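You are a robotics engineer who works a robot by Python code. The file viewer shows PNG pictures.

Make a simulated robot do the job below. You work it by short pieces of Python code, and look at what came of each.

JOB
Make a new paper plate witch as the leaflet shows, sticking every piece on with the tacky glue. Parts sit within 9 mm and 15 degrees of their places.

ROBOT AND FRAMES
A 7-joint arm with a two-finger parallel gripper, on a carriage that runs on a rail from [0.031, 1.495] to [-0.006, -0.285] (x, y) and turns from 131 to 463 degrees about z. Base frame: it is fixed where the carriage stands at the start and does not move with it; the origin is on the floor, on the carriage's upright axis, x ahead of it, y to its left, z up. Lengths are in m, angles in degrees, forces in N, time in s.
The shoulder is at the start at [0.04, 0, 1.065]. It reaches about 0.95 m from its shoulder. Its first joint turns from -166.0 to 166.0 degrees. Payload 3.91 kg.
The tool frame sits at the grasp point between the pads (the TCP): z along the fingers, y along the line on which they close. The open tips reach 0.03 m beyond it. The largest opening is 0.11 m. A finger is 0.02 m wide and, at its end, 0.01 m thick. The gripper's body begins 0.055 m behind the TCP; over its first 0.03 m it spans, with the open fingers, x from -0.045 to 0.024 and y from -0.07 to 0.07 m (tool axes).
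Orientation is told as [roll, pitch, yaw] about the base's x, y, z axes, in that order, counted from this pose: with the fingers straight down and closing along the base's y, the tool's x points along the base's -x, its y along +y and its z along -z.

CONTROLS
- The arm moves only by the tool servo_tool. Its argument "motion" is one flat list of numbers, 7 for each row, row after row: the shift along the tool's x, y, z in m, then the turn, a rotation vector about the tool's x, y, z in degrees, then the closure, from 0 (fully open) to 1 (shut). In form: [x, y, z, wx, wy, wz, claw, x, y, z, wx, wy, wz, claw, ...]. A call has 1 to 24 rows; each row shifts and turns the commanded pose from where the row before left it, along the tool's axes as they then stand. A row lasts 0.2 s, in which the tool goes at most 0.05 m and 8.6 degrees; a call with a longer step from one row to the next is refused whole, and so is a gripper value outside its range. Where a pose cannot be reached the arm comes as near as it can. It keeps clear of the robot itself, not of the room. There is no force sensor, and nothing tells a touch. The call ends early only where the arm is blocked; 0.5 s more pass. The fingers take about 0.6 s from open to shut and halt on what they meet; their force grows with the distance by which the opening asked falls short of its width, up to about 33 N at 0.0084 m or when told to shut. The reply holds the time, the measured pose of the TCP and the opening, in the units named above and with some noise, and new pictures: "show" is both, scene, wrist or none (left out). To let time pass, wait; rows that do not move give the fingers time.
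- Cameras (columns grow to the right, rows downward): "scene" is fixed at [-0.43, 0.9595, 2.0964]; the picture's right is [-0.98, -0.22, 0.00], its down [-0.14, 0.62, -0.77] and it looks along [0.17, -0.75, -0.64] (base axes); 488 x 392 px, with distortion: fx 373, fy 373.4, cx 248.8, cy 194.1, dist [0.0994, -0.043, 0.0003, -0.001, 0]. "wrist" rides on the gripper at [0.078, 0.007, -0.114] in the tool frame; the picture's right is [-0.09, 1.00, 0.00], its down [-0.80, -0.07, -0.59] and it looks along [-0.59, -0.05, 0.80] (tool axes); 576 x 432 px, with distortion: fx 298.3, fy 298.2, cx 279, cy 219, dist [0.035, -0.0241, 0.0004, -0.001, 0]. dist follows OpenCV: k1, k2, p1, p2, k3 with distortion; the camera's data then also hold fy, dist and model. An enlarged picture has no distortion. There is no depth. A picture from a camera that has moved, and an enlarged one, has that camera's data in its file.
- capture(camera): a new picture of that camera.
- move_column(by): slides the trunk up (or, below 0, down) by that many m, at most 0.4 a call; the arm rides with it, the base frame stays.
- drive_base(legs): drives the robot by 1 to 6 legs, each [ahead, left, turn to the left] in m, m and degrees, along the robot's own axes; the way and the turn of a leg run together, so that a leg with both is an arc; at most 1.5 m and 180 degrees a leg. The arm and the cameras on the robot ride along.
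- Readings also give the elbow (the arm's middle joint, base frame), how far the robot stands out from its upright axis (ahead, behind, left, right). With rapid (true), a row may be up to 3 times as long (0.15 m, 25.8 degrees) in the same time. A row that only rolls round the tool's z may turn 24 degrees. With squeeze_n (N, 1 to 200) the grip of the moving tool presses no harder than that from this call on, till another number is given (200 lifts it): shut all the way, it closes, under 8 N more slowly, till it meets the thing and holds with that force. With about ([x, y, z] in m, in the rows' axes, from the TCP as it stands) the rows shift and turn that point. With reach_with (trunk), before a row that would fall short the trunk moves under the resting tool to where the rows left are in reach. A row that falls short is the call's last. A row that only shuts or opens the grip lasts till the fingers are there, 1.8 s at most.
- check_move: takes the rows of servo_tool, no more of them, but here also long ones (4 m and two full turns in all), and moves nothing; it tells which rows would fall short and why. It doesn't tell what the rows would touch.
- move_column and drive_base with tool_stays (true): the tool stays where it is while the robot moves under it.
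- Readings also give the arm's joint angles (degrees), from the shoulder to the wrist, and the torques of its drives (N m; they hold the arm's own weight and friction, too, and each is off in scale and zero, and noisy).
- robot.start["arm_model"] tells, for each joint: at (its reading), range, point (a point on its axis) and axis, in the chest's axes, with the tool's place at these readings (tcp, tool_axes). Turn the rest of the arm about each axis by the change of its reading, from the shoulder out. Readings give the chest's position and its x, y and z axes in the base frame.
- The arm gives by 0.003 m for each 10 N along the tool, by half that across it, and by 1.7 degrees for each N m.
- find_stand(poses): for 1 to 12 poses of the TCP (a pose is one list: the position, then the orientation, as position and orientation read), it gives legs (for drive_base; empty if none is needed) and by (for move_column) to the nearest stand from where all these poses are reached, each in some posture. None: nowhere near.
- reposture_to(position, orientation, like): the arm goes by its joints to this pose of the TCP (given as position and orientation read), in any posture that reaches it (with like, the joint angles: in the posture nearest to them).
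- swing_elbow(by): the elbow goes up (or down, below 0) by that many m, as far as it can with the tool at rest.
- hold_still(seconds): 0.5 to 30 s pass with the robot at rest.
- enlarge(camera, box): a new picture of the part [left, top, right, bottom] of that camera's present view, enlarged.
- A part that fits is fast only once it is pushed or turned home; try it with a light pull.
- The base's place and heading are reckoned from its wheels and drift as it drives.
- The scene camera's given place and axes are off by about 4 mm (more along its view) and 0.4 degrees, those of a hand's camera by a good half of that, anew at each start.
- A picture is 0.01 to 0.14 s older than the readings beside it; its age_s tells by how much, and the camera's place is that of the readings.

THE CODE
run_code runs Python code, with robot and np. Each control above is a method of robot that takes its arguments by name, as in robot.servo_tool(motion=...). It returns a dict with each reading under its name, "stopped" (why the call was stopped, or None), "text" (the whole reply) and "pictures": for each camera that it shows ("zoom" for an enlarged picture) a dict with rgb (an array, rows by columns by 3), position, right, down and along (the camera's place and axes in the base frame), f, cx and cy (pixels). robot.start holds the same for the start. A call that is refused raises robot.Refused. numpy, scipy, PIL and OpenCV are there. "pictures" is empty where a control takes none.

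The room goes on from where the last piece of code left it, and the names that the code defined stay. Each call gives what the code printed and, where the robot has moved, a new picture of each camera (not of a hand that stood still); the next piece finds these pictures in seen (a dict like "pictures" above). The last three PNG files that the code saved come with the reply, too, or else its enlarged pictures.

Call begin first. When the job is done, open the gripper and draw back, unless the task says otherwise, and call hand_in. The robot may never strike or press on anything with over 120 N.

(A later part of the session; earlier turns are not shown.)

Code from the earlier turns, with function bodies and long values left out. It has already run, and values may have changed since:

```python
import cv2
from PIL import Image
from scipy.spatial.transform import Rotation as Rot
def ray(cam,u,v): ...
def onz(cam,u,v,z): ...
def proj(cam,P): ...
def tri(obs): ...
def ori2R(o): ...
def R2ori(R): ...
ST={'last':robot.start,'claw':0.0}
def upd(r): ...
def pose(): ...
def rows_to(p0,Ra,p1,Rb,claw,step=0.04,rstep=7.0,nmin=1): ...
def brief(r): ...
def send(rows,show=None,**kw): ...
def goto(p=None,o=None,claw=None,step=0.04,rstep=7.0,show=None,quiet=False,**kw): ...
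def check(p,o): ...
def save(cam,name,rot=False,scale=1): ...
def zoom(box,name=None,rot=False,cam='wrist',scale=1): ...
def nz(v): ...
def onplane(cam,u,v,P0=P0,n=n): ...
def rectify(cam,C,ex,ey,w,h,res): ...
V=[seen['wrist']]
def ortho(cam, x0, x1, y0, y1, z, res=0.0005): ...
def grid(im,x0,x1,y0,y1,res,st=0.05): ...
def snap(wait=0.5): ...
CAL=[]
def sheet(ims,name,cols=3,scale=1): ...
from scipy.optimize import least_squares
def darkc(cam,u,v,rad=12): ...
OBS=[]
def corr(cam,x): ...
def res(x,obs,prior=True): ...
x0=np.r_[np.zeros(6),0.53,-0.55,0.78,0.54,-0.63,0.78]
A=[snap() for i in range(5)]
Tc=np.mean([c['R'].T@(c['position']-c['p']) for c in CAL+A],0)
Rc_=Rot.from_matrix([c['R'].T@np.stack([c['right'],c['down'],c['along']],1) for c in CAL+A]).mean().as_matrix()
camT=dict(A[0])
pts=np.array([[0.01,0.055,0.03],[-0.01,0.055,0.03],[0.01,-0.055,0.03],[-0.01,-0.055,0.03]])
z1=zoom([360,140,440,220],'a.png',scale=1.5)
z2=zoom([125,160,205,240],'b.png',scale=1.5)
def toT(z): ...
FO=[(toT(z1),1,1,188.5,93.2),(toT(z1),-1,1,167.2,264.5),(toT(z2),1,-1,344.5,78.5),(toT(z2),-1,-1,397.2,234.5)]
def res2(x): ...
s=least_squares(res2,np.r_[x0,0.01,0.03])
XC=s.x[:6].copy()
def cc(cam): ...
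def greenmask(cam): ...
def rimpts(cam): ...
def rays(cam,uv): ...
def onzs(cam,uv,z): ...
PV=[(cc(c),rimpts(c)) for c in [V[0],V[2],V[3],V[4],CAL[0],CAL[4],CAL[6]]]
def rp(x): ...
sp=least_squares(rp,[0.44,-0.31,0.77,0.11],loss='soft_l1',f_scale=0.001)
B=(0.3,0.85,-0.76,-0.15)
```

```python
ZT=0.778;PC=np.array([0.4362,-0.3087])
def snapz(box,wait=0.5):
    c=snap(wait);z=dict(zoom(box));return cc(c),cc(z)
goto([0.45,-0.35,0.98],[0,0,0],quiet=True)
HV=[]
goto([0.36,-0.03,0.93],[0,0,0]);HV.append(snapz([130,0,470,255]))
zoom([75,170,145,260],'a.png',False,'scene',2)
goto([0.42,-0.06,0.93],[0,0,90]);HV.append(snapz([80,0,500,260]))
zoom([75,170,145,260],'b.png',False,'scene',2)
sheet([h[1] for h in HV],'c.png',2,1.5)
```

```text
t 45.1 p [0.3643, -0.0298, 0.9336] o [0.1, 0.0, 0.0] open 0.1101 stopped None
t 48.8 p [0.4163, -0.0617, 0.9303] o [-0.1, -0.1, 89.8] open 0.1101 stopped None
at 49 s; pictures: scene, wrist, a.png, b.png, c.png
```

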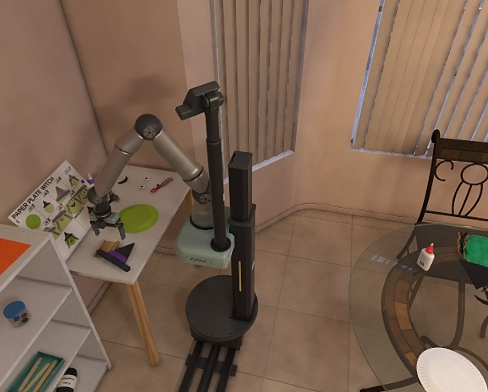

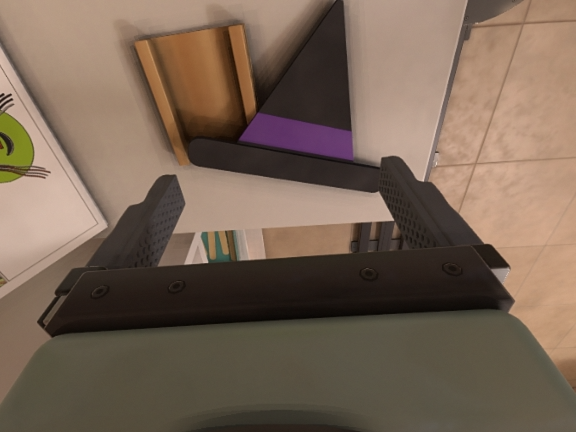

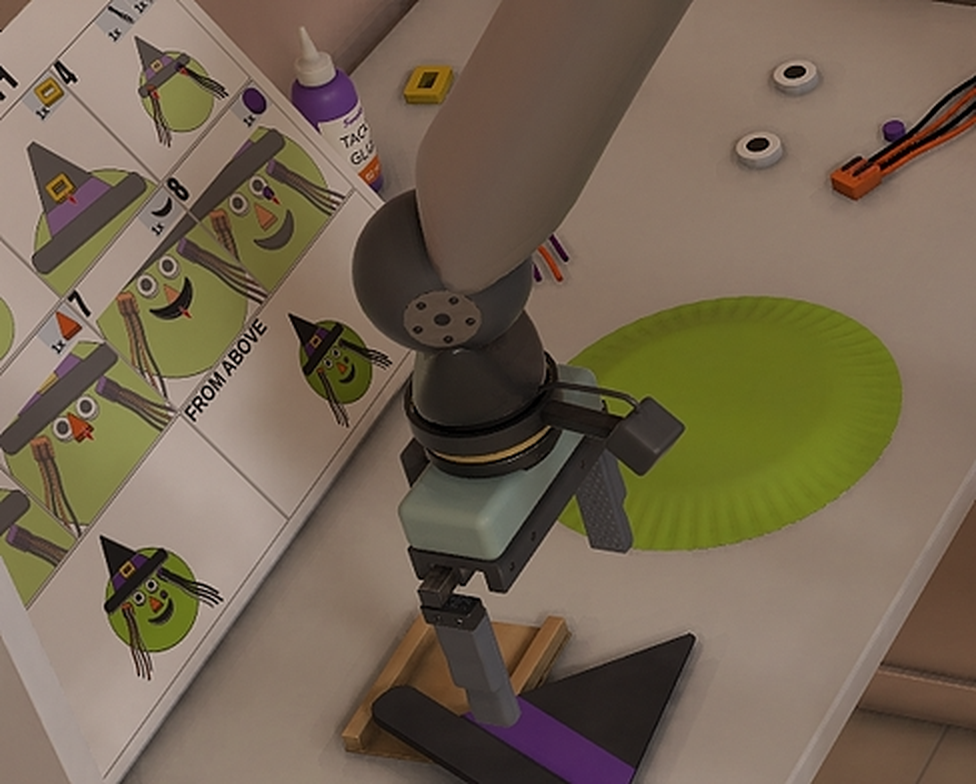

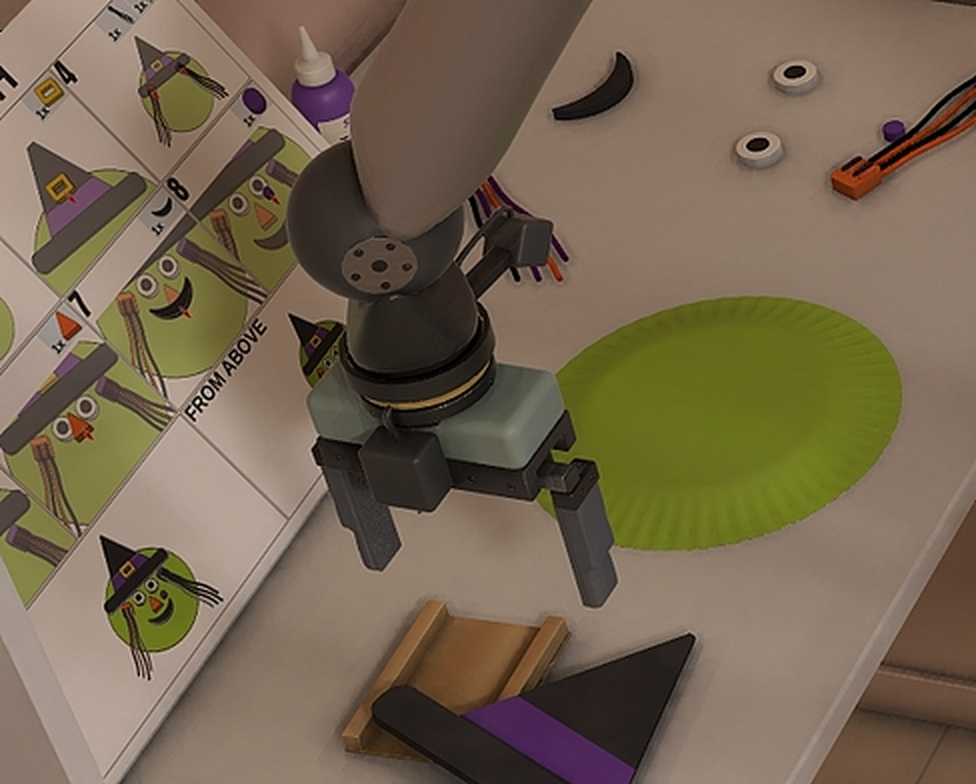

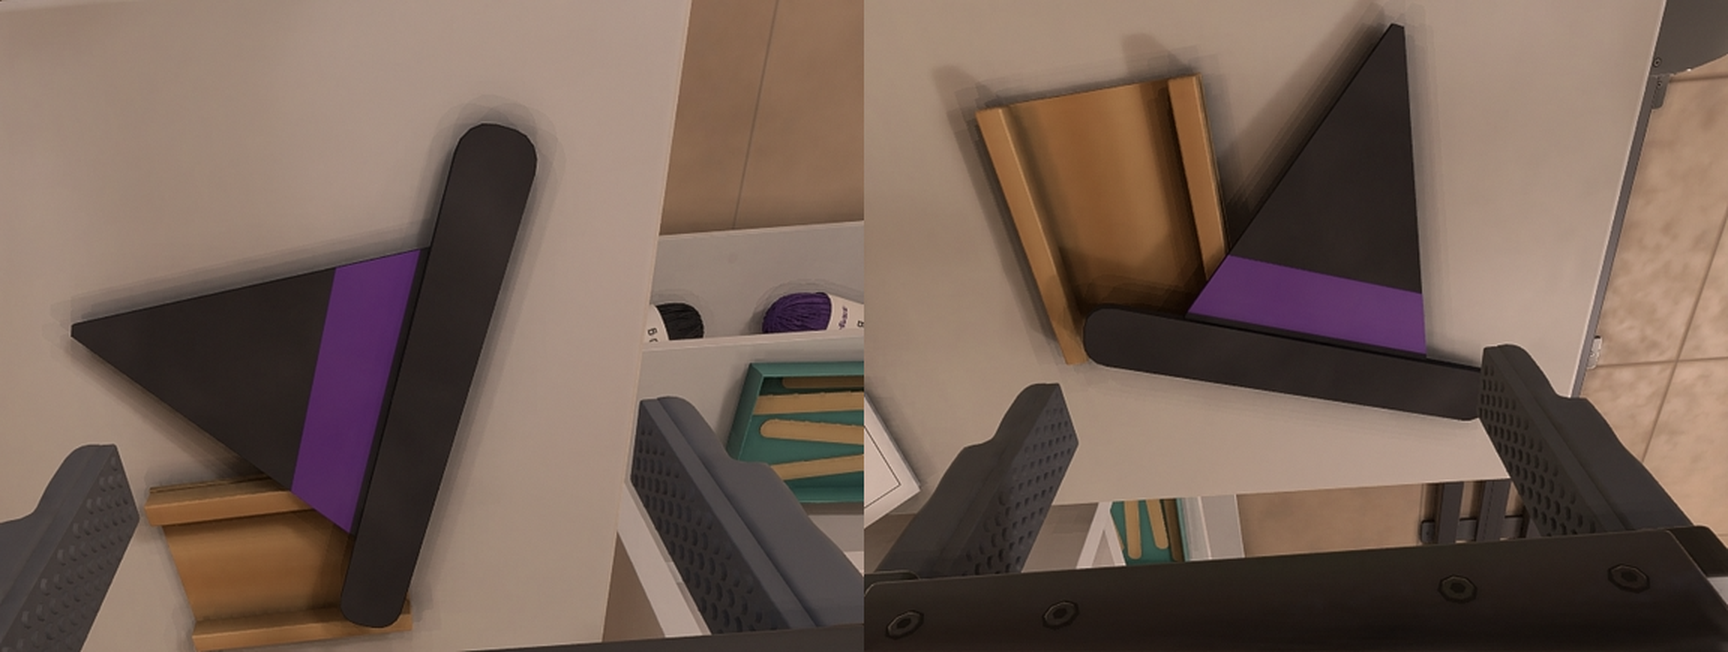

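```python
a=dict(A=(336,267),B=(419,249),C=(292,490),D=(351,531),T=(72,330));b=dict(A=(1421,294),B=(1425,353),C=(1229,254),D=(1187,315),T=(1397,25))
HP={}
for k in a:
    HP[k],e=tri([(HV[0][1],(a[k][0]+.5)/1.5-.5,(a[k][1]+.5)/1.5-.5),(HV[1][1],(b[k][0]-864+.5)/1.5-.5,(b[k][1]+.5)/1.5-.5)]);print(k,HP[k],e)
P=np.array(list(HP.values()));nh=np.linalg.svd(P-P.mean(0))[2][2];nh*=np.sign(nh[2]);print(nh,(P-P.mean(0))@nh,np.degrees(np.arccos(nh[2])))
hu=nz(HP['A']-HP['C']+HP['B']-HP['D']);hu=nz(hu-nh*(hu@nh));hv=np.cross(nh,hu);print(hu,hv)
HC=(HP['A']+HP['B']+HP['C']+HP['D'])/4
def g2(im,res,st=0.01):
    im=im.copy();H,W=im.shape[:2];ov=im.copy()
    for k in range(-40,41):
        u=int(round(W/2-.5+k*st/res));v=int(round(H/2-.5-k*st/res));col=(255,255,0) if k==0 else (0,255,255)
        if 0<=u<W: cv2.line(ov,(u,0),(u,H),col,1);cv2.putText(im,str(int(round(k*st*1000))),(u+1,10),0,0.33,(255,255,255),1)
        if 0<=v<H: cv2.line(ov,(0,v),(W,v),col,1);cv2.putText(im,str(int(round(k*st*1000))),(1,v-1),0,0.33,(255,255,255),1)
    return cv2.addWeighted(im,0.75,ov,0.25,0)
def bright(im,g=0.6): return (255*(np.asarray(im)/255.)**g).astype(np.uint8)
sheet([g2(bright(rectify(h[1],HC,hu,hv,0.22,0.22,0.00025)),0.00025) for h in HV],'a.png',2)
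```

```text
A [ 0.3538 -0.0407  0.7847] [0.0009, 0.0009]
B [ 0.3507 -0.0126  0.7841] [0.0008, 0.0008]
C [ 0.4326 -0.0676  0.7946] [0.0004, 0.0004]
D [ 0.4525 -0.0462  0.7977] [0.0011, 0.0011]
T [ 0.3664 -0.1353  0.786 ] [0.001, 0.001]
[-0.1307 -0.0024  0.9914] [ 0.0002 -0.0001 -0.0002  0.0002  0.    ] 7.5128265798343925
[-0.941   0.3153 -0.1233] [-0.3123 -0.949  -0.0434]
at 49 s; pictures: a.png
```

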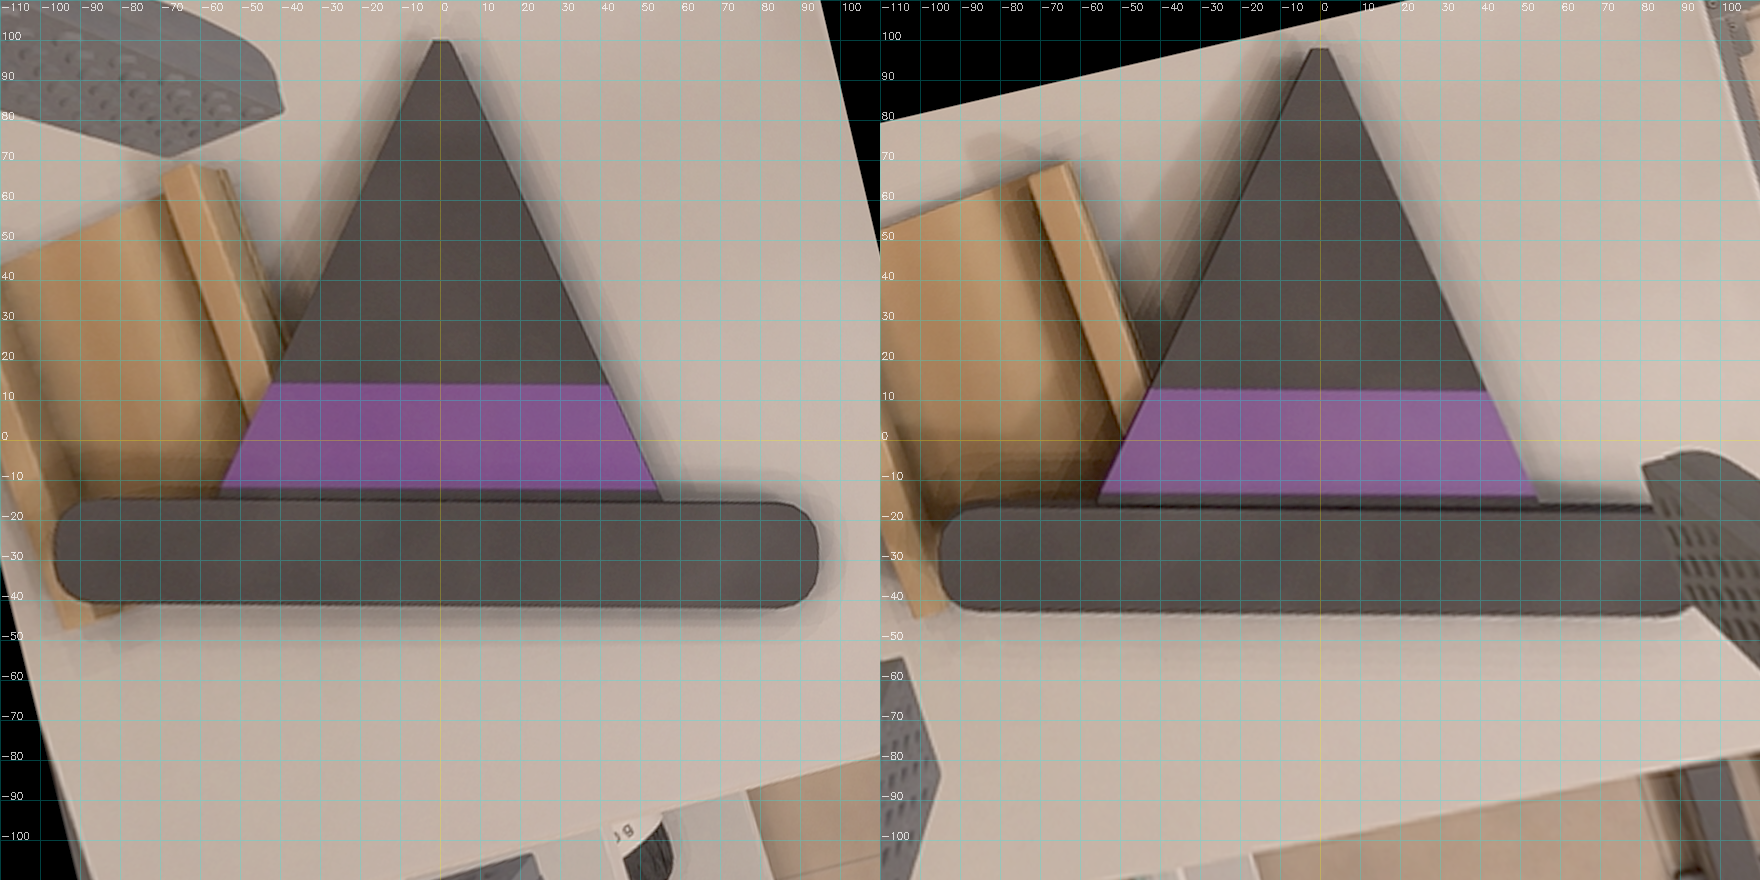

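```python
AM=robot.start['arm_model'];QA=np.array(AM['at']);AX=np.array(AM['axis']);PT=np.array(AM['point']);RG=np.array(AM['range'])
def chest():
    r=ST['last'];return np.array(r['chest position']),np.array(r['chest axes']).T
def fk(q,ch=None):
    cp,cR=ch if ch else chest();R=np.eye(3);t=np.zeros(3);J=[]
    for i in range(7):
        J.append(cp+cR@(R@PT[i]+t))
        Ri=Rot.from_rotvec(nz(AX[i])*np.radians(q[i]-QA[i])).as_matrix();t=R@(PT[i]-Ri@PT[i])+t;R=R@Ri
    return cp+cR@(R@np.array(AM['tcp'])+t),cR@R@np.array(AM['tool_axes']).T,np.array(J)
for c in CAL[:5]:
    p,R,J=fk(c['q']);print(p-c['p'],np.degrees(Rot.from_matrix(R@c['R'].T).as_rotvec()))
def ik(p,R,q0,w=0.0003,ch=None):
    def f(q):
        pp,RR,J=fk(q,ch);return np.r_[(pp-p)*100,Rot.from_matrix(RR@R.T).as_rotvec()*20,w*(q-q0)]
    s=least_squares(f,np.clip(q0,RG[:,0]+1,RG[:,1]-1),bounds=(RG[:,0],RG[:,1]));return s.x,np.linalg.norm(s.fun[:6])/100
def side(psi,beta,up=True):
    a,b=np.radians([psi,beta]);z=np.array([np.cos(b)*np.cos(a),np.cos(b)*np.sin(a),-np.sin(b)]);x=np.array([np.sin(b)*np.cos(a),np.sin(b)*np.sin(a),np.cos(b)])
    if not up: x=-x
    return np.stack([x,np.cross(z,x),z],1)
print(ST['last']['text'])
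for nm,p,R,q0 in [('bottle',[0.75,-0.46,0.835],side(15,10),[20,50,0,100,0,-50,160]),('bottle',[0.75,-0.46,0.835],side(15,10),[20,50,0,100,0,-50,-160]),
   ('glue0',[0.47,-0.31,0.86],side(0,25,False),[0,20,0,130,0,-50,0]),('glue45',[0.46,-0.29,0.86],side(45,25,False),[20,20,0,130,0,-50,0]),('glue-60',[0.46,-0.33,0.86],side(-60,25,False),[0,20,0,130,0,-50,0]),
   ('buckle',[0.76,-0.565,0.81],ori2R([0,0,12]),[20,60,0,40,0,60,-30]),('buckle',[0.75,-0.565,0.81],ori2R([0,-20,12]),[20,60,0,40,0,60,-30]),('hair',[0.70,-0.50,0.81],ori2R([0,0,-35]),[20,60,0,40,0,60,-30]),('mouth',[0.64,-0.59,0.81],ori2R([0,0,-100]),[20,60,0,40,0,60,30])]:
    q,e=ik(np.array(p),R,np.array(q0,float));J=fk(q)[2];print(nm,q.round(0),round(e,4),'elbow',J[3],'wrist',J[5])
```

```text
[-0.0006  0.0006 -0.0001] [-0.0482  0.0179 -0.011 ]
[-0.0002  0.0016 -0.0022] [0.0967 0.0462 0.03  ]
[ 0.0003 -0.0006 -0.0006] [ 0.1148 -0.1441 -0.049 ]
[ 0.0007  0.0011 -0.0017] [ 0.0839 -0.006  -0.0141]
[-0.0003 -0.     -0.0008] [-0.0779  0.0837  0.0541]
t: 49.3
position: [0.4163, -0.0616, 0.9302]
orientation: [-0.1, -0.1, 89.7]
opening: 0.1101
joint angles: [-21.0, 23.3, 7.7, 120.1, -5.0, 36.8, -57.9]
joint torques: [-0.47, -12.81, 0.83, -4.48, -0.02, 0.16, -0.04]
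elbow: [0.2075, -0.1901, 1.3992]
trunk travel left (down, up): [-0.511, 0.079]
robot x, y, heading: [-0.0098, -0.2596, -0.1]
stands out: [0.492, 0.209, 1.965, 0.239]
chest position: [-0.0058, -0.2583, 1.0648]
chest axes: [[1.0, -0.0031, 0.0], [0.0031, 1.0, 0.0], [0.0, 0.0, 1.0]]
bottle [ 61.  89.  58.  81. -74. -21. 172.] 0.0 elbow [ 0.248  -0.5745  1.0519] wrist [ 0.555  -0.5122  0.8706]
bottle [  19.   70.  -10.   81.  -44.  -63. -153.] 0.0 elbow [ 0.38   -0.3878  1.162 ] wrist [ 0.555  -0.5122  0.8706]
glue0 [-22.  53. -33. 147. -10. -82.  25.] 0.0019 elbow [ 0.3405 -0.155   1.268 ] wrist [ 0.2859 -0.3107  0.9458]
glue45 [ 25.  45.  -4. 134. -73. -68.   1.] 0.0 elbow [ 0.3011 -0.3867  1.3059] wrist [ 0.3286 -0.4214  0.9466]
glue-60 [ -9.  46.   7. 133.  74. -69.  -3.] 0.0 elbow [ 0.3277 -0.2099  1.3042] wrist [ 0.3671 -0.1691  0.9466]
buckle [ 23.  88.   0.  12.  -0.  74. -35.] 0.032 elbow [ 0.3851 -0.4067  1.0393] wrist [ 0.7179 -0.5472  1.0152]
buckle [ 29.  77.   9.  37.   6.  51. -43.] 0.0 elbow [ 0.3678 -0.4374  1.1143] wrist [ 0.6814 -0.5796  1.0026]
hair [17. 72. -8. 46.  8. 62. 12.] 0.0 elbow [ 0.3888 -0.3725  1.1488] wrist [ 0.7   -0.5    1.015]
mouth [24. 68. -9. 55. 10. 58. 67.] 0.0 elbow [ 0.3646 -0.4163  1.1731] wrist [ 0.64  -0.59   1.015]
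at 49 s; pictures: none, as the robot has not moved
```

```python
def handpts(op=0.11):
    P=[]
    for sx in(-1,1):
        for sy in(-1,1):
            P+=[[sx*0.01,sy*(op/2+0.01),0.03],[sx*0.01,sy*op/2,0.03],[sx*0.012,sy*(op/2+0.016),-0.01]]
    for x in(-0.045,0.024):
        for y in(-0.075,0,0.075):
            for z in(-0.055,-0.11): P.append([x,y,z])
    for x in(0.068,0.108):
        for y in(-0.015,0.029):
            for z in(-0.105,-0.15): P.append([x,y,z])
    return np.array(P)
def envd(P,bottle=True):
    x,y,z=P.T;D={}
    D['table']=np.where(x>0.26,z-ZT,1);D['wallY']=np.where(x>0.1,y+0.74,1);D['wallX']=0.83-x
    dl=(0.617+0.577*(z-ZT)-x)*0.866;D['leaf']=np.maximum.reduce([dl,-0.383-y,z-1.08])
    D['shelf']=np.maximum.reduce([0.085-y,0.47-x,z-1.2])
    if bottle: D['bottle']=np.maximum(np.hypot(x-0.753,y+0.46)-0.02,z-0.91)
    return D
def clear(p,R,J=None,op=0.11,bottle=True,extra=None):
    H=handpts(op)
    if extra is not None: H=np.vstack([H,extra])
    P=p+H@R.T;rad=np.zeros(len(P))
    P=np.vstack([P,p-0.13*R[:,2],p-0.205*R[:,2]]);rad=np.r_[rad,0.042,0.05]
    if J is not None:
        P=np.vstack([P]+[J[3]+(J[5]-J[3])*t for t in (0,.33,.66)]+[J[1]+(J[3]-J[1])*.6]);rad=np.r_[rad,0.07,0.06,0.055,0.06]
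    return {k:float((v-rad).min()) for k,v in envd(P,bottle).items()}
def pathclear(q0,q1,**kw):
    out={}
    for t in np.linspace(0,1,25):
        p,R,J=fk(q0+(q1-q0)*t)
        for k,v in clear(p,R,J,**kw).items(): out[k]=round(min(out.get(k,9),v),3)
    return out
def qnow(): return np.array(ST['last']['joint angles'],float)
goto([0.45,-0.35,1.02],[0,0,30])
pv=np.array([0.58,-0.48,0.98]);Rv=side(15,20)
qv,e=ik(pv,Rv,np.array([15,45,-10,110,-30,-60,-150.]));print(qnow(),qv,e,pathclear(qnow(),qv))
for t in np.linspace(0,1,6): p,R,J=fk(qnow()+(qv-qnow())*t);print(p,R[:,2])
```

```text
t 51.6 p [0.4511, -0.3508, 1.0182] o [-0.1, 0.0, 30.2] open 0.1101 stopped None
[  2.6  13.9 -11.  116.3   3.4  50.1 -45.7] [  20.8598   37.1495  -19.3492  117.0465  -61.4032  -64.2316 -148.4397] 1.3136924202549566e-07 {'table': 0.151, 'wallY': 0.152, 'wallX': 0.179, 'leaf': 0.084, 'shelf': 0.286, 'bottle': 0.09}
[ 0.4507 -0.3504  1.0178] [-0.0001 -0.0005 -1.    ]
[ 0.5038 -0.4364  0.9959] [ 0.2555 -0.2349 -0.9378]
[ 0.55   -0.4948  0.9906] [ 0.5078 -0.3354 -0.7935]
[ 0.5837 -0.518   0.9894] [ 0.7288 -0.2694 -0.6295]
[ 0.5962 -0.5091  0.9853] [ 0.8747 -0.0563 -0.4814]
[ 0.58 -0.48  0.98] [ 0.9077  0.2432 -0.342 ]
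at 52 s; pictures: scene, wrist
```

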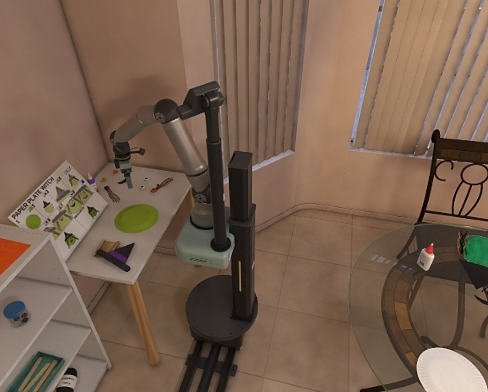

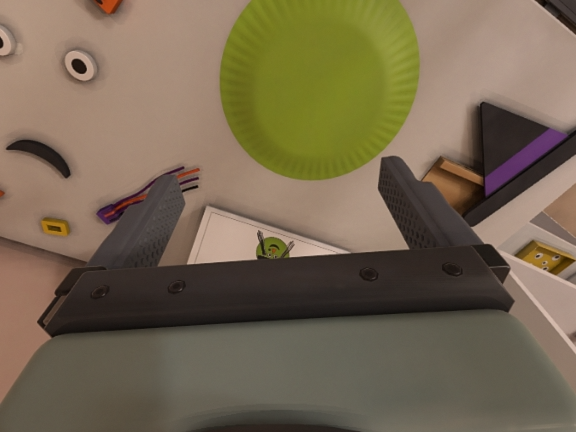

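```python
def repost(p,R,q,quiet=False):
    r=upd(robot.reposture_to(position=[float(x) for x in p],orientation=[float(x) for x in R2ori(R)],like=[float(x) for x in q]))
    if not quiet: brief(r);print(r['joint angles'])
    return r
r=repost(pv,Rv,qv)
SV=[snapz([120,0,460,255])]
save(SV[0][1],'a.png',False,2)
```

```text
t 54.8 p [0.5798, -0.4817, 0.9799] o [-0.2, 70.1, -165.3] open 0.1101 stopped None
[20.6, 37.2, -19.7, 117.1, -61.2, -64.4, -148.4]
at 55 s; pictures: scene, wrist, a.png
```

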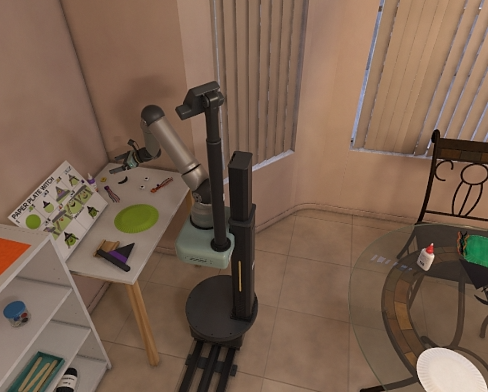

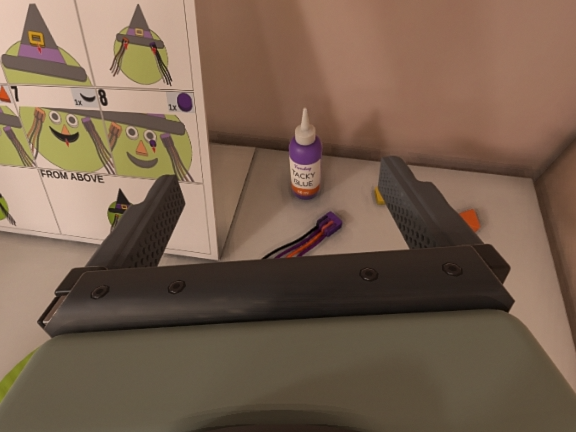

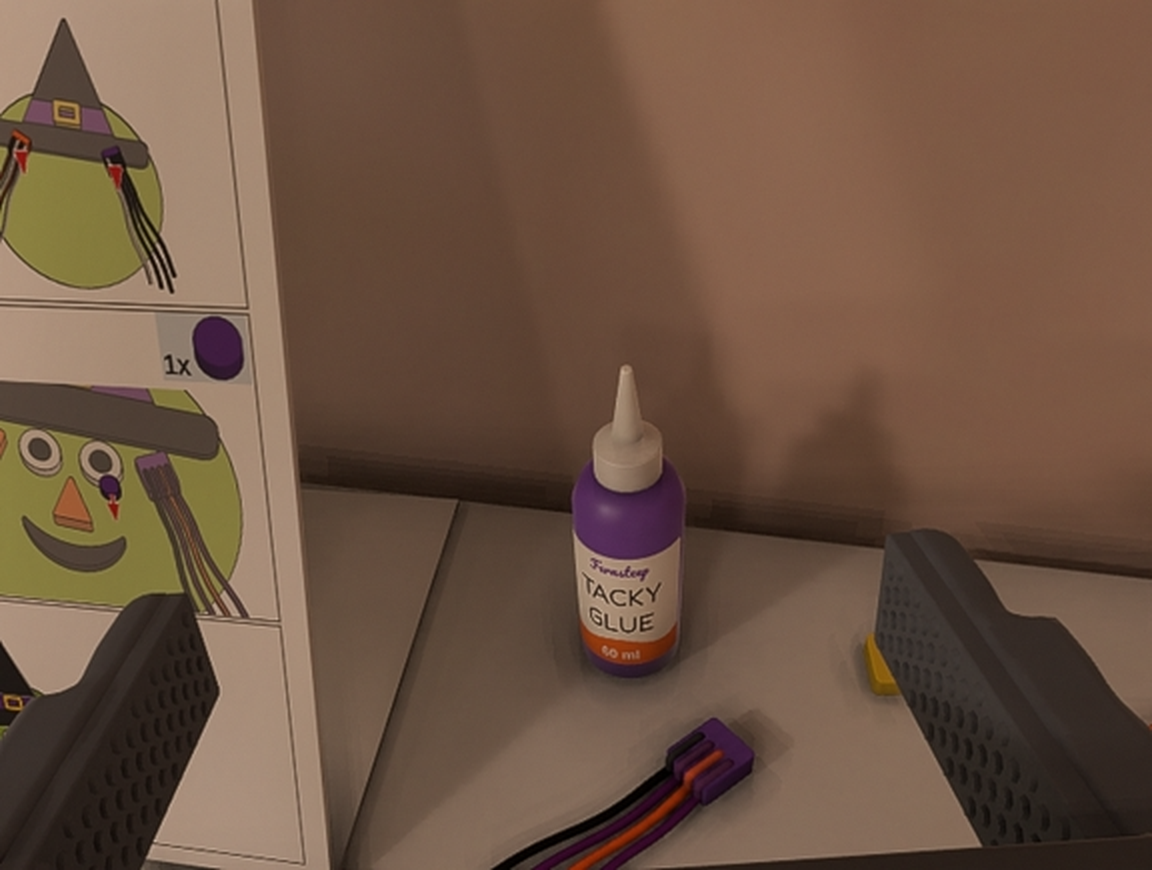

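```python
def lineclear(p1,R1,**kw):
    p0,Ra=pose();rv=Rot.from_matrix(Ra.T@R1).as_rotvec();out={};q=qnow()
    for t in np.linspace(0,1,9):
        p=p0+(np.array(p1)-p0)*t;R=Ra@Rot.from_rotvec(rv*t).as_matrix();q,e=ik(p,R,q);J=fk(q)[2]
        for k,v in clear(p,R,J,**kw).items(): out[k]=round(min(out.get(k,9),v),3)
    return out,q.round(0),round(e,4)
def go(p,R,mind=0.008,chk={},**kw):
    R=np.array(R) if np.ndim(R)==2 else ori2R(R)
    c,q,e=lineclear(p,R,**chk)
    if min(c.values())<mind or e>0.002: raise Exception(('unsafe',c,q,e))
    r=goto(p,R,**kw)
    if r['stopped']: raise Exception('stopped')
    return r
r=go([0.64,-0.57,0.88],side(0,15));print(r['joint angles'],r['elbow'])
SV.append(snapz([100,40,460,260]));save(SV[-1][1],'a.png',False,2)
r=go([0.66,-0.49,0.87],side(15,12));print(r['joint angles'],r['elbow'])
SV.append(snapz([180,20,420,240]));save(SV[-1][1],'b.png',False,2)
zoom([80,130,190,220],'c.png',False,'scene',2)
```

```text
t 56.5 p [0.64, -0.5708, 0.8814] o [0.3, 74.8, -179.4] open 0.1101 stopped None
[24.3, 57.1, -16.8, 100.8, -40.7, -64.6, -153.3] [0.3394, -0.407, 1.243]
t 58.0 p [0.6607, -0.4879, 0.8696] o [1.0, 78.1, -164.0] open 0.1101 stopped None
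[22.0, 60.1, -13.9, 98.8, -48.3, -71.6, -155.4] [0.3518, -0.3983, 1.2241]
at 58 s; pictures: scene, wrist, a.png, b.png, c.png
```

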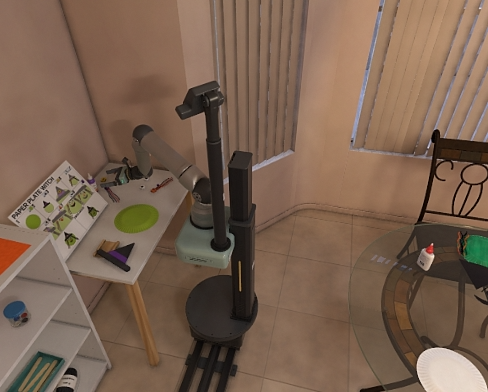

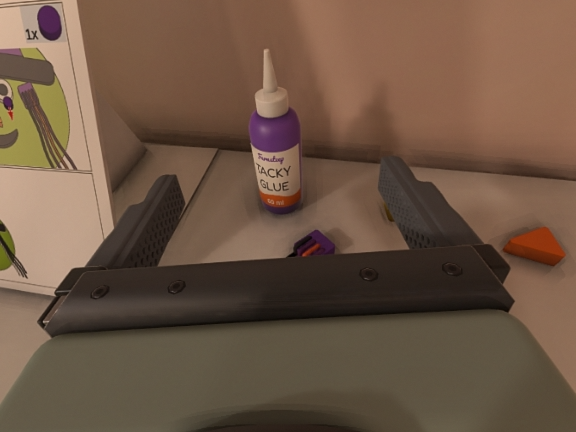

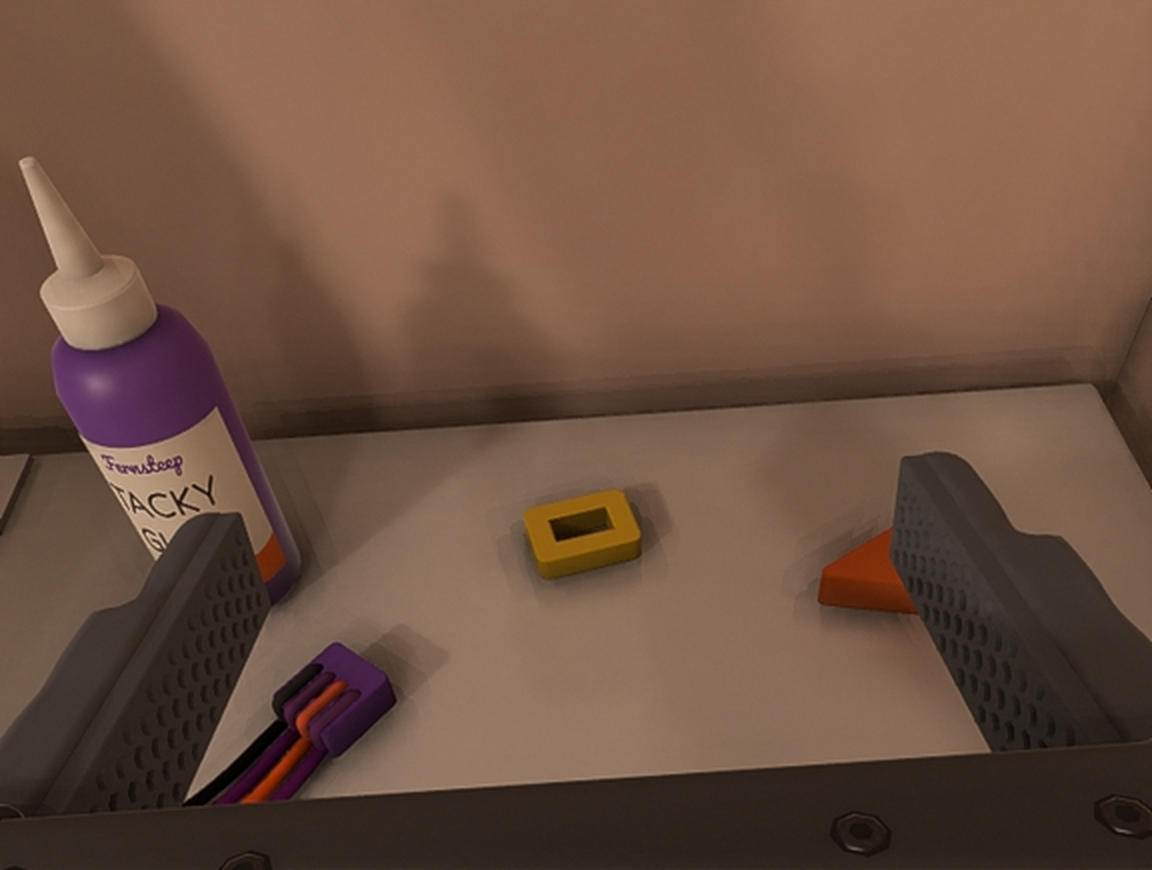

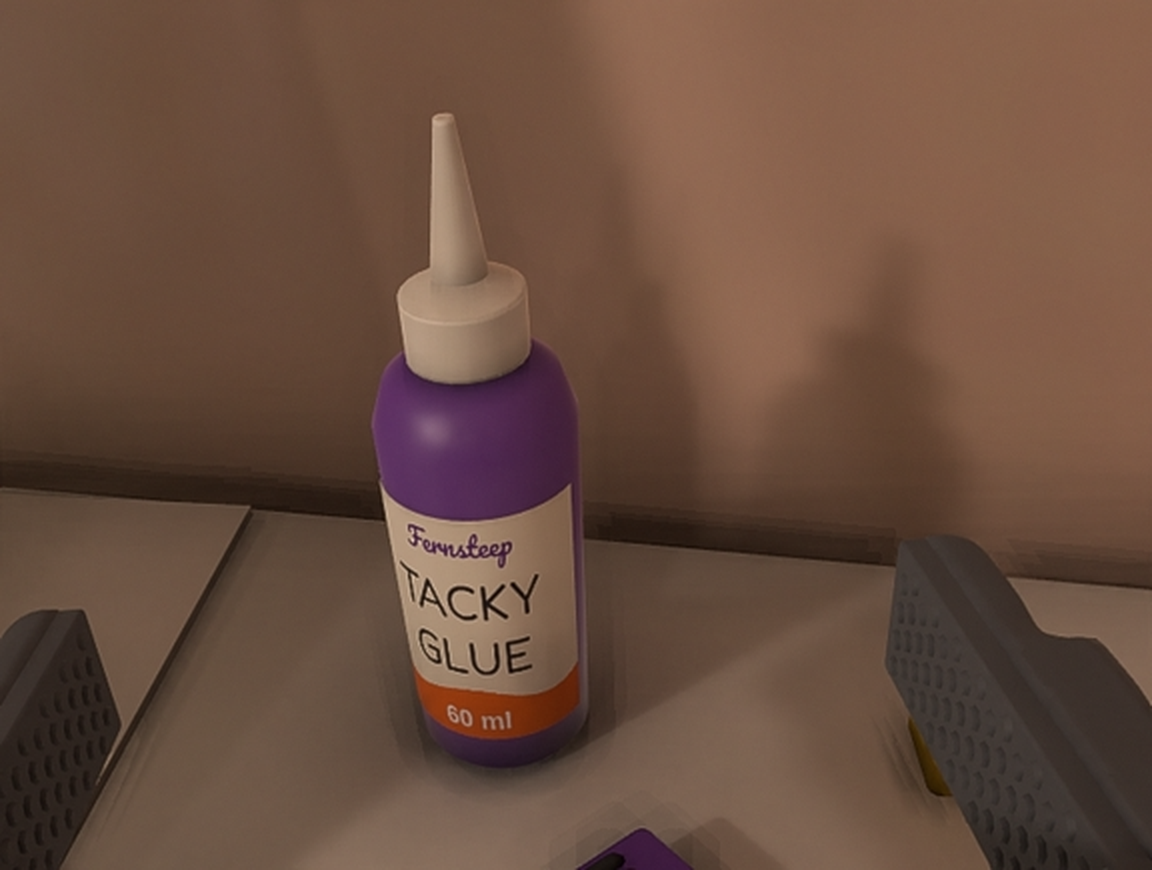

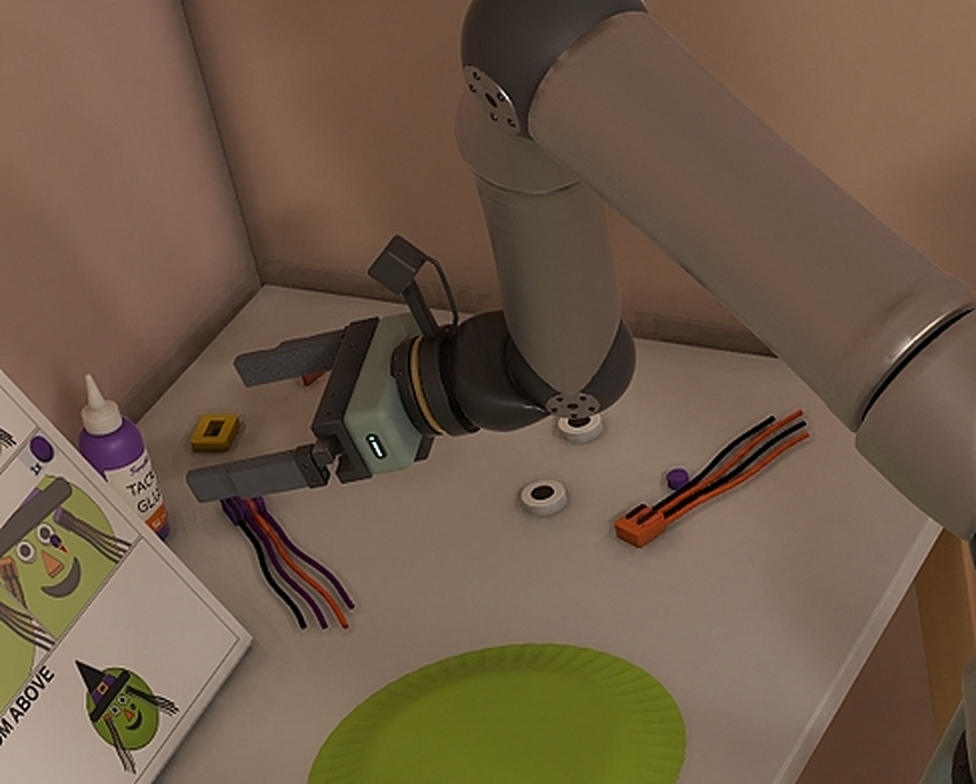

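```python
def h2(u,v,s=2): return ((u+.5)/s-.5,(v+.5)/s-.5)
TIP,e=tri([(SV[0][1],*h2(626,368)),(SV[1][1],*h2(27,160)),(SV[2][1],*h2(443,117))]);print(TIP,e)
def vheight(cam,uvb,uvt,z0=ZT):
    b=onz(cam,*uvb,z0);o,r=ray(cam,*uvt);t=((b-o)[:2]@r[:2])/(r[:2]@r[:2]);return b,(o+r*t)[2]-z0
print('buckle',vheight(SV[1][1],h2(548,579),h2(546,561)))
print('nose',vheight(SV[1][1],h2(820,602),h2(822,575)))
print('hair',vheight(SV[1][1],h2(335,758),h2(325,730)))
d=nz((TIP-SV[2][1]['position'])*[1,1,0]);exx=np.cross(d,[0,0,1.])
im=rectify(SV[2][1],np.r_[TIP[:2],ZT+0.06],exx,np.array([0,0,1.]),0.08,0.16,0.0002);Image.fromarray(g2(bright(im),0.0002)).save('a.png')
Image.fromarray(g2(bright(rectify(SV[1][1],np.array([0.74,-0.57,ZT+0.008]),np.array([0,-1.,0]),np.array([1.,0,0]),0.24,0.14,0.0002)),0.0002)).save('b.png')
```

```text
[ 0.7589 -0.4592  0.9035] [0.0006, 0.0003, 0.0004]
buckle (array([ 0.745 , -0.5568,  0.778 ]), np.float64(0.007669378589572506))
nose (array([ 0.7285, -0.6342,  0.778 ]), np.float64(0.011025664149864944))
hair (array([ 0.6862, -0.5002,  0.778 ]), np.float64(0.01239947816390885))
at 58 s; pictures: a.png, b.png
```

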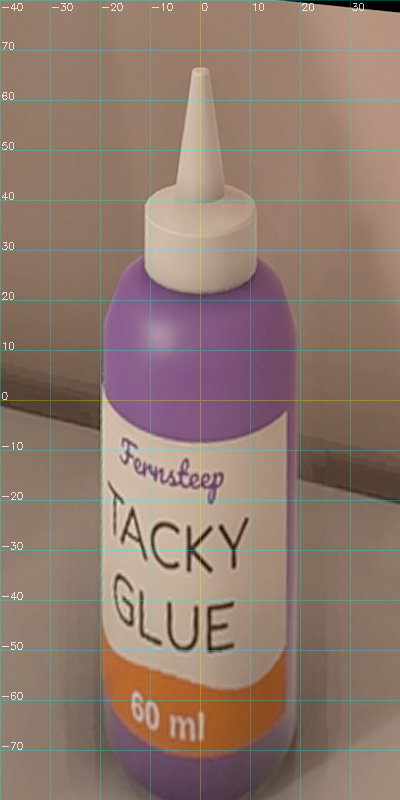

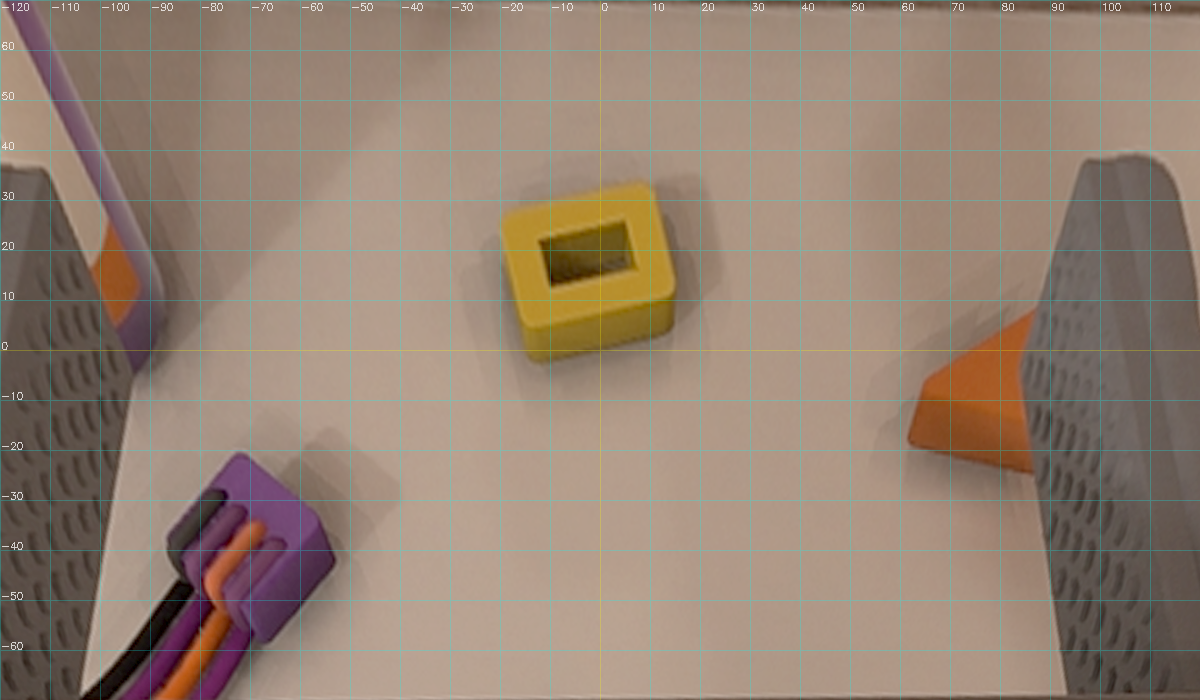

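```python
BOT=TIP[:2].copy()
def roll(deg,step=20):
    n=int(np.ceil(abs(deg)/step));r=send([[0,0,0,0,0,deg/n,ST['claw']]]*n);brief(r);print(r['joint angles']);return r
go([0.56,-0.47,0.96],side(20,22))
print(ST['last']['text'])
```

```text
t 59.8 p [0.5585, -0.4684, 0.961] o [-0.4, 68.2, -160.3] open 0.1101 stopped None
t: 59.8
position: [0.5585, -0.4684, 0.961]
orientation: [-0.4, 68.2, -160.3]
opening: 0.1101
joint angles: [20.0, 39.0, -22.0, 118.5, -66.1, -68.4, -149.7]
joint torques: [-0.4, -15.58, -2.33, -3.82, 0.58, -0.65, -0.05]
elbow: [0.2816, -0.361, 1.3371]
joints allow a turn about the tool's z of: [330.0, -60.0]
trunk travel left (down, up): [-0.511, 0.079]
robot x, y, heading: [-0.0098, -0.2596, -0.1]
stands out: [0.617, 0.209, 1.965, 0.339]
chest position: [-0.0062, -0.2595, 1.067]
chest axes: [[1.0, -0.0031, 0.0002], [0.0031, 1.0, -0.0001], [-0.0002, 0.0001, 1.0]]
at 60 s; pictures: scene, wrist
```

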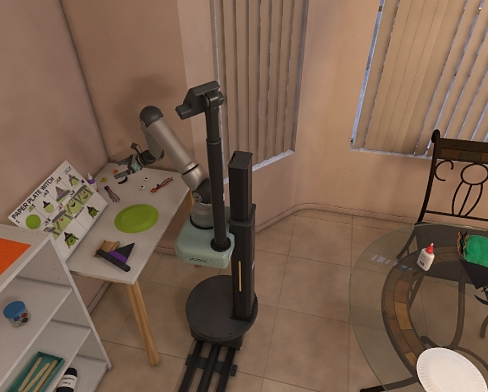

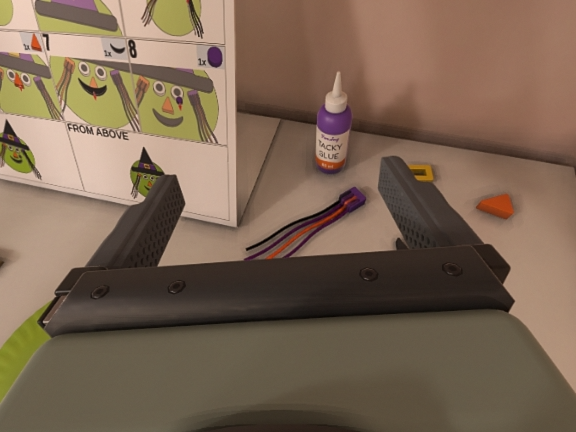

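```python
r=go([0.47,-0.36,0.97],side(55,25));print(r['joint angles'])
roll(180)
r=go([0.42,-0.41,0.875],side(60,28,False));print(r['joint angles'])
PVZ=[snapz([130,0,450,200])];save(PVZ[-1][1],'a.png',True,2)
zoom([100,150,200,240],'c.png',False,'scene',2)
```

```text
t 61.5 p [0.4694, -0.3617, 0.9684] o [-0.1, 65.0, -125.2] open 0.1101 stopped None
[18.2, 34.3, -22.7, 123.8, -97.0, -79.5, -156.0]
t 64.0 p [0.4704, -0.362, 0.9683] o [0.3, -65.0, 54.8] open 0.1101 stopped None
[13.6, 35.6, -28.0, 123.3, -95.8, -82.5, 24.2]
t 65.1 p [0.4207, -0.4079, 0.8759] o [-0.4, -61.8, 60.4] open 0.1101 stopped None
[21.7, 49.1, -28.1, 119.7, -101.4, -85.1, 10.4]
at 66 s; pictures: scene, wrist, a.png, c.png
```

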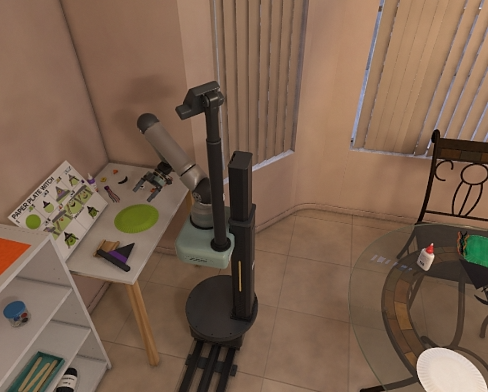

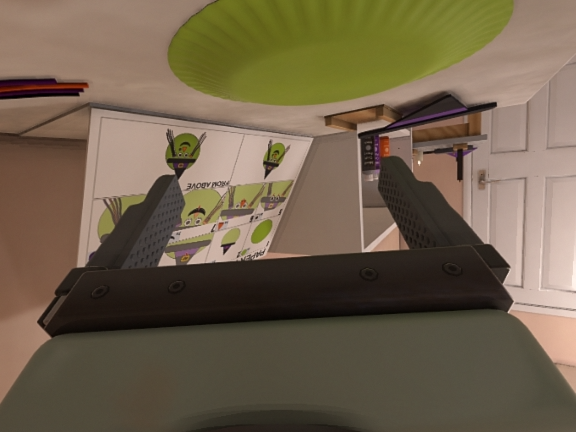

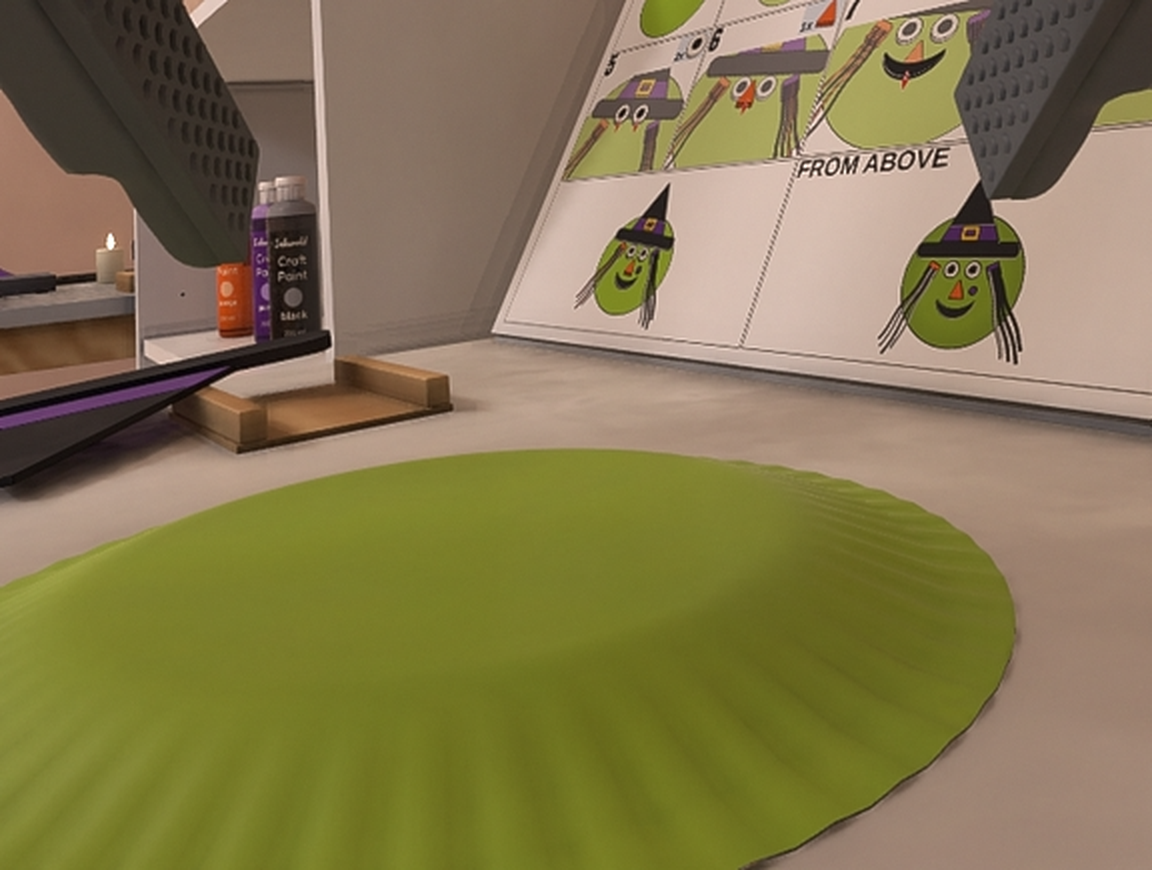

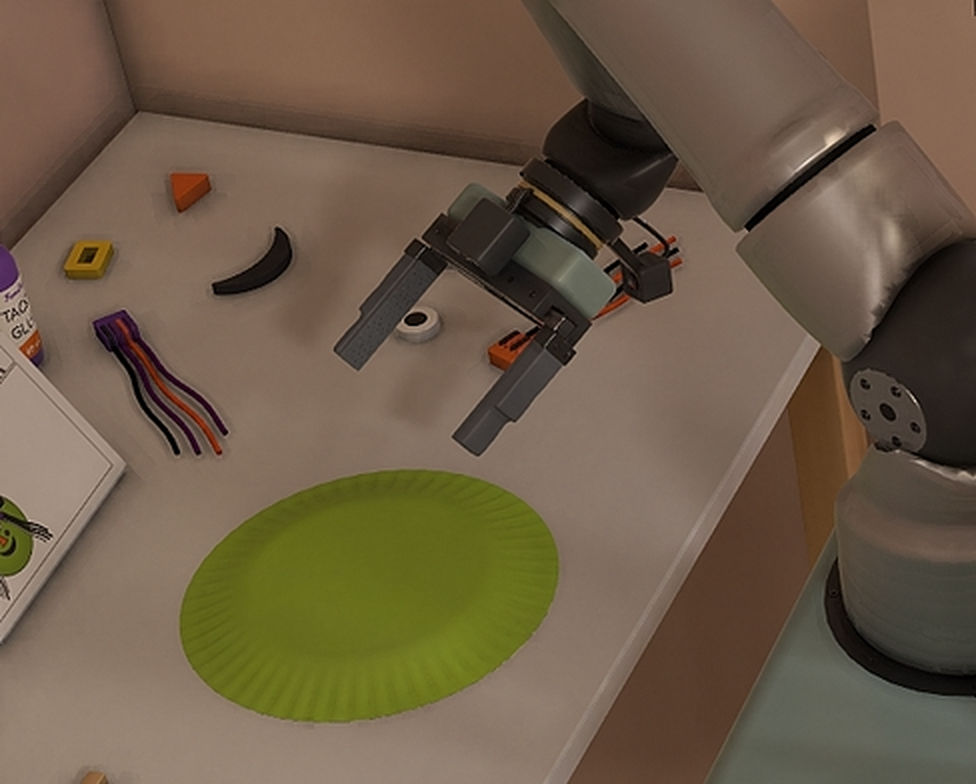

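```python
z=PVZ[0][1];H,Wd=z['rgb'].shape[:2]
def unrot(u,v,z=z,s=2):
    H,Wd=z['rgb'].shape[:2];a,b=h2(u,v,s);return Wd-1-a,H-1-b
far=[unrot(*p) for p in [(570,448),(470,454),(660,452),(350,473),(250,500)]];near=[unrot(*p) for p in [(430,683),(600,648),(750,572),(250,690)]]
rim=[unrot(*p) for p in [(1016,620),(950,750),(800,848),(960,525)]]
for h in(0.008,0.010,0.012,0.014,0.016,0.018):
    print(h,np.linalg.norm(onzs(z,far,ZT+h)[:,:2]-PC,axis=1),np.linalg.norm(onzs(z,near,ZT+h)[:,:2]-PC,axis=1))
for h in(-0.002,0,0.002):print(np.linalg.norm(onzs(z,rim,ZT+h)[:,:2]-PC,axis=1))
print(z['position'])
# hat thickness at high end of brim
print(ray(z,*unrot(328,331)),ray(z,*unrot(328,349)))
o,r1=ray(z,*unrot(328,331));o,r2=ray(z,*unrot(328,349));t=np.linalg.norm(HC-0.09*hu-0.015*hv-o);print((o+r1*t),(o+r2*t))
zz=zoom([310,85,500,140],'a.png',True,scale=2)
```

```text
0.008 [0.093  0.0937 0.09   0.0917 0.0875] [0.0561 0.0572 0.0618 0.0582]
0.01 [0.0845 0.0847 0.0826 0.083  0.0799] [0.061  0.0616 0.0634 0.0621]
0.012 [0.076  0.0756 0.0755 0.0743 0.0725] [0.066  0.0662 0.0655 0.0663]
0.014 [0.0676 0.0665 0.0687 0.0658 0.0654] [0.071  0.0709 0.0681 0.0705]
0.016 [0.0594 0.0575 0.0624 0.0573 0.0587] [0.0759 0.0756 0.0711 0.0749]
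0.018 [0.0515 0.0484 0.0566 0.049  0.0526] [0.0809 0.0803 0.0744 0.0794]
[0.1083 0.1047 0.1031 0.1159]
[0.1081 0.1066 0.1059 0.1128]
[0.1081 0.1086 0.1087 0.1099]
[ 0.3436 -0.5273  0.8588]
(array([ 0.3436, -0.5273,  0.8588]), array([ 0.2978,  0.9491, -0.1027])) (array([ 0.3436, -0.5273,  0.8588]), array([ 0.2967,  0.9477, -0.1175]))
[ 0.4913 -0.0567  0.8079] [ 0.4908 -0.0573  0.8006]
at 66 s; pictures: a.png
```

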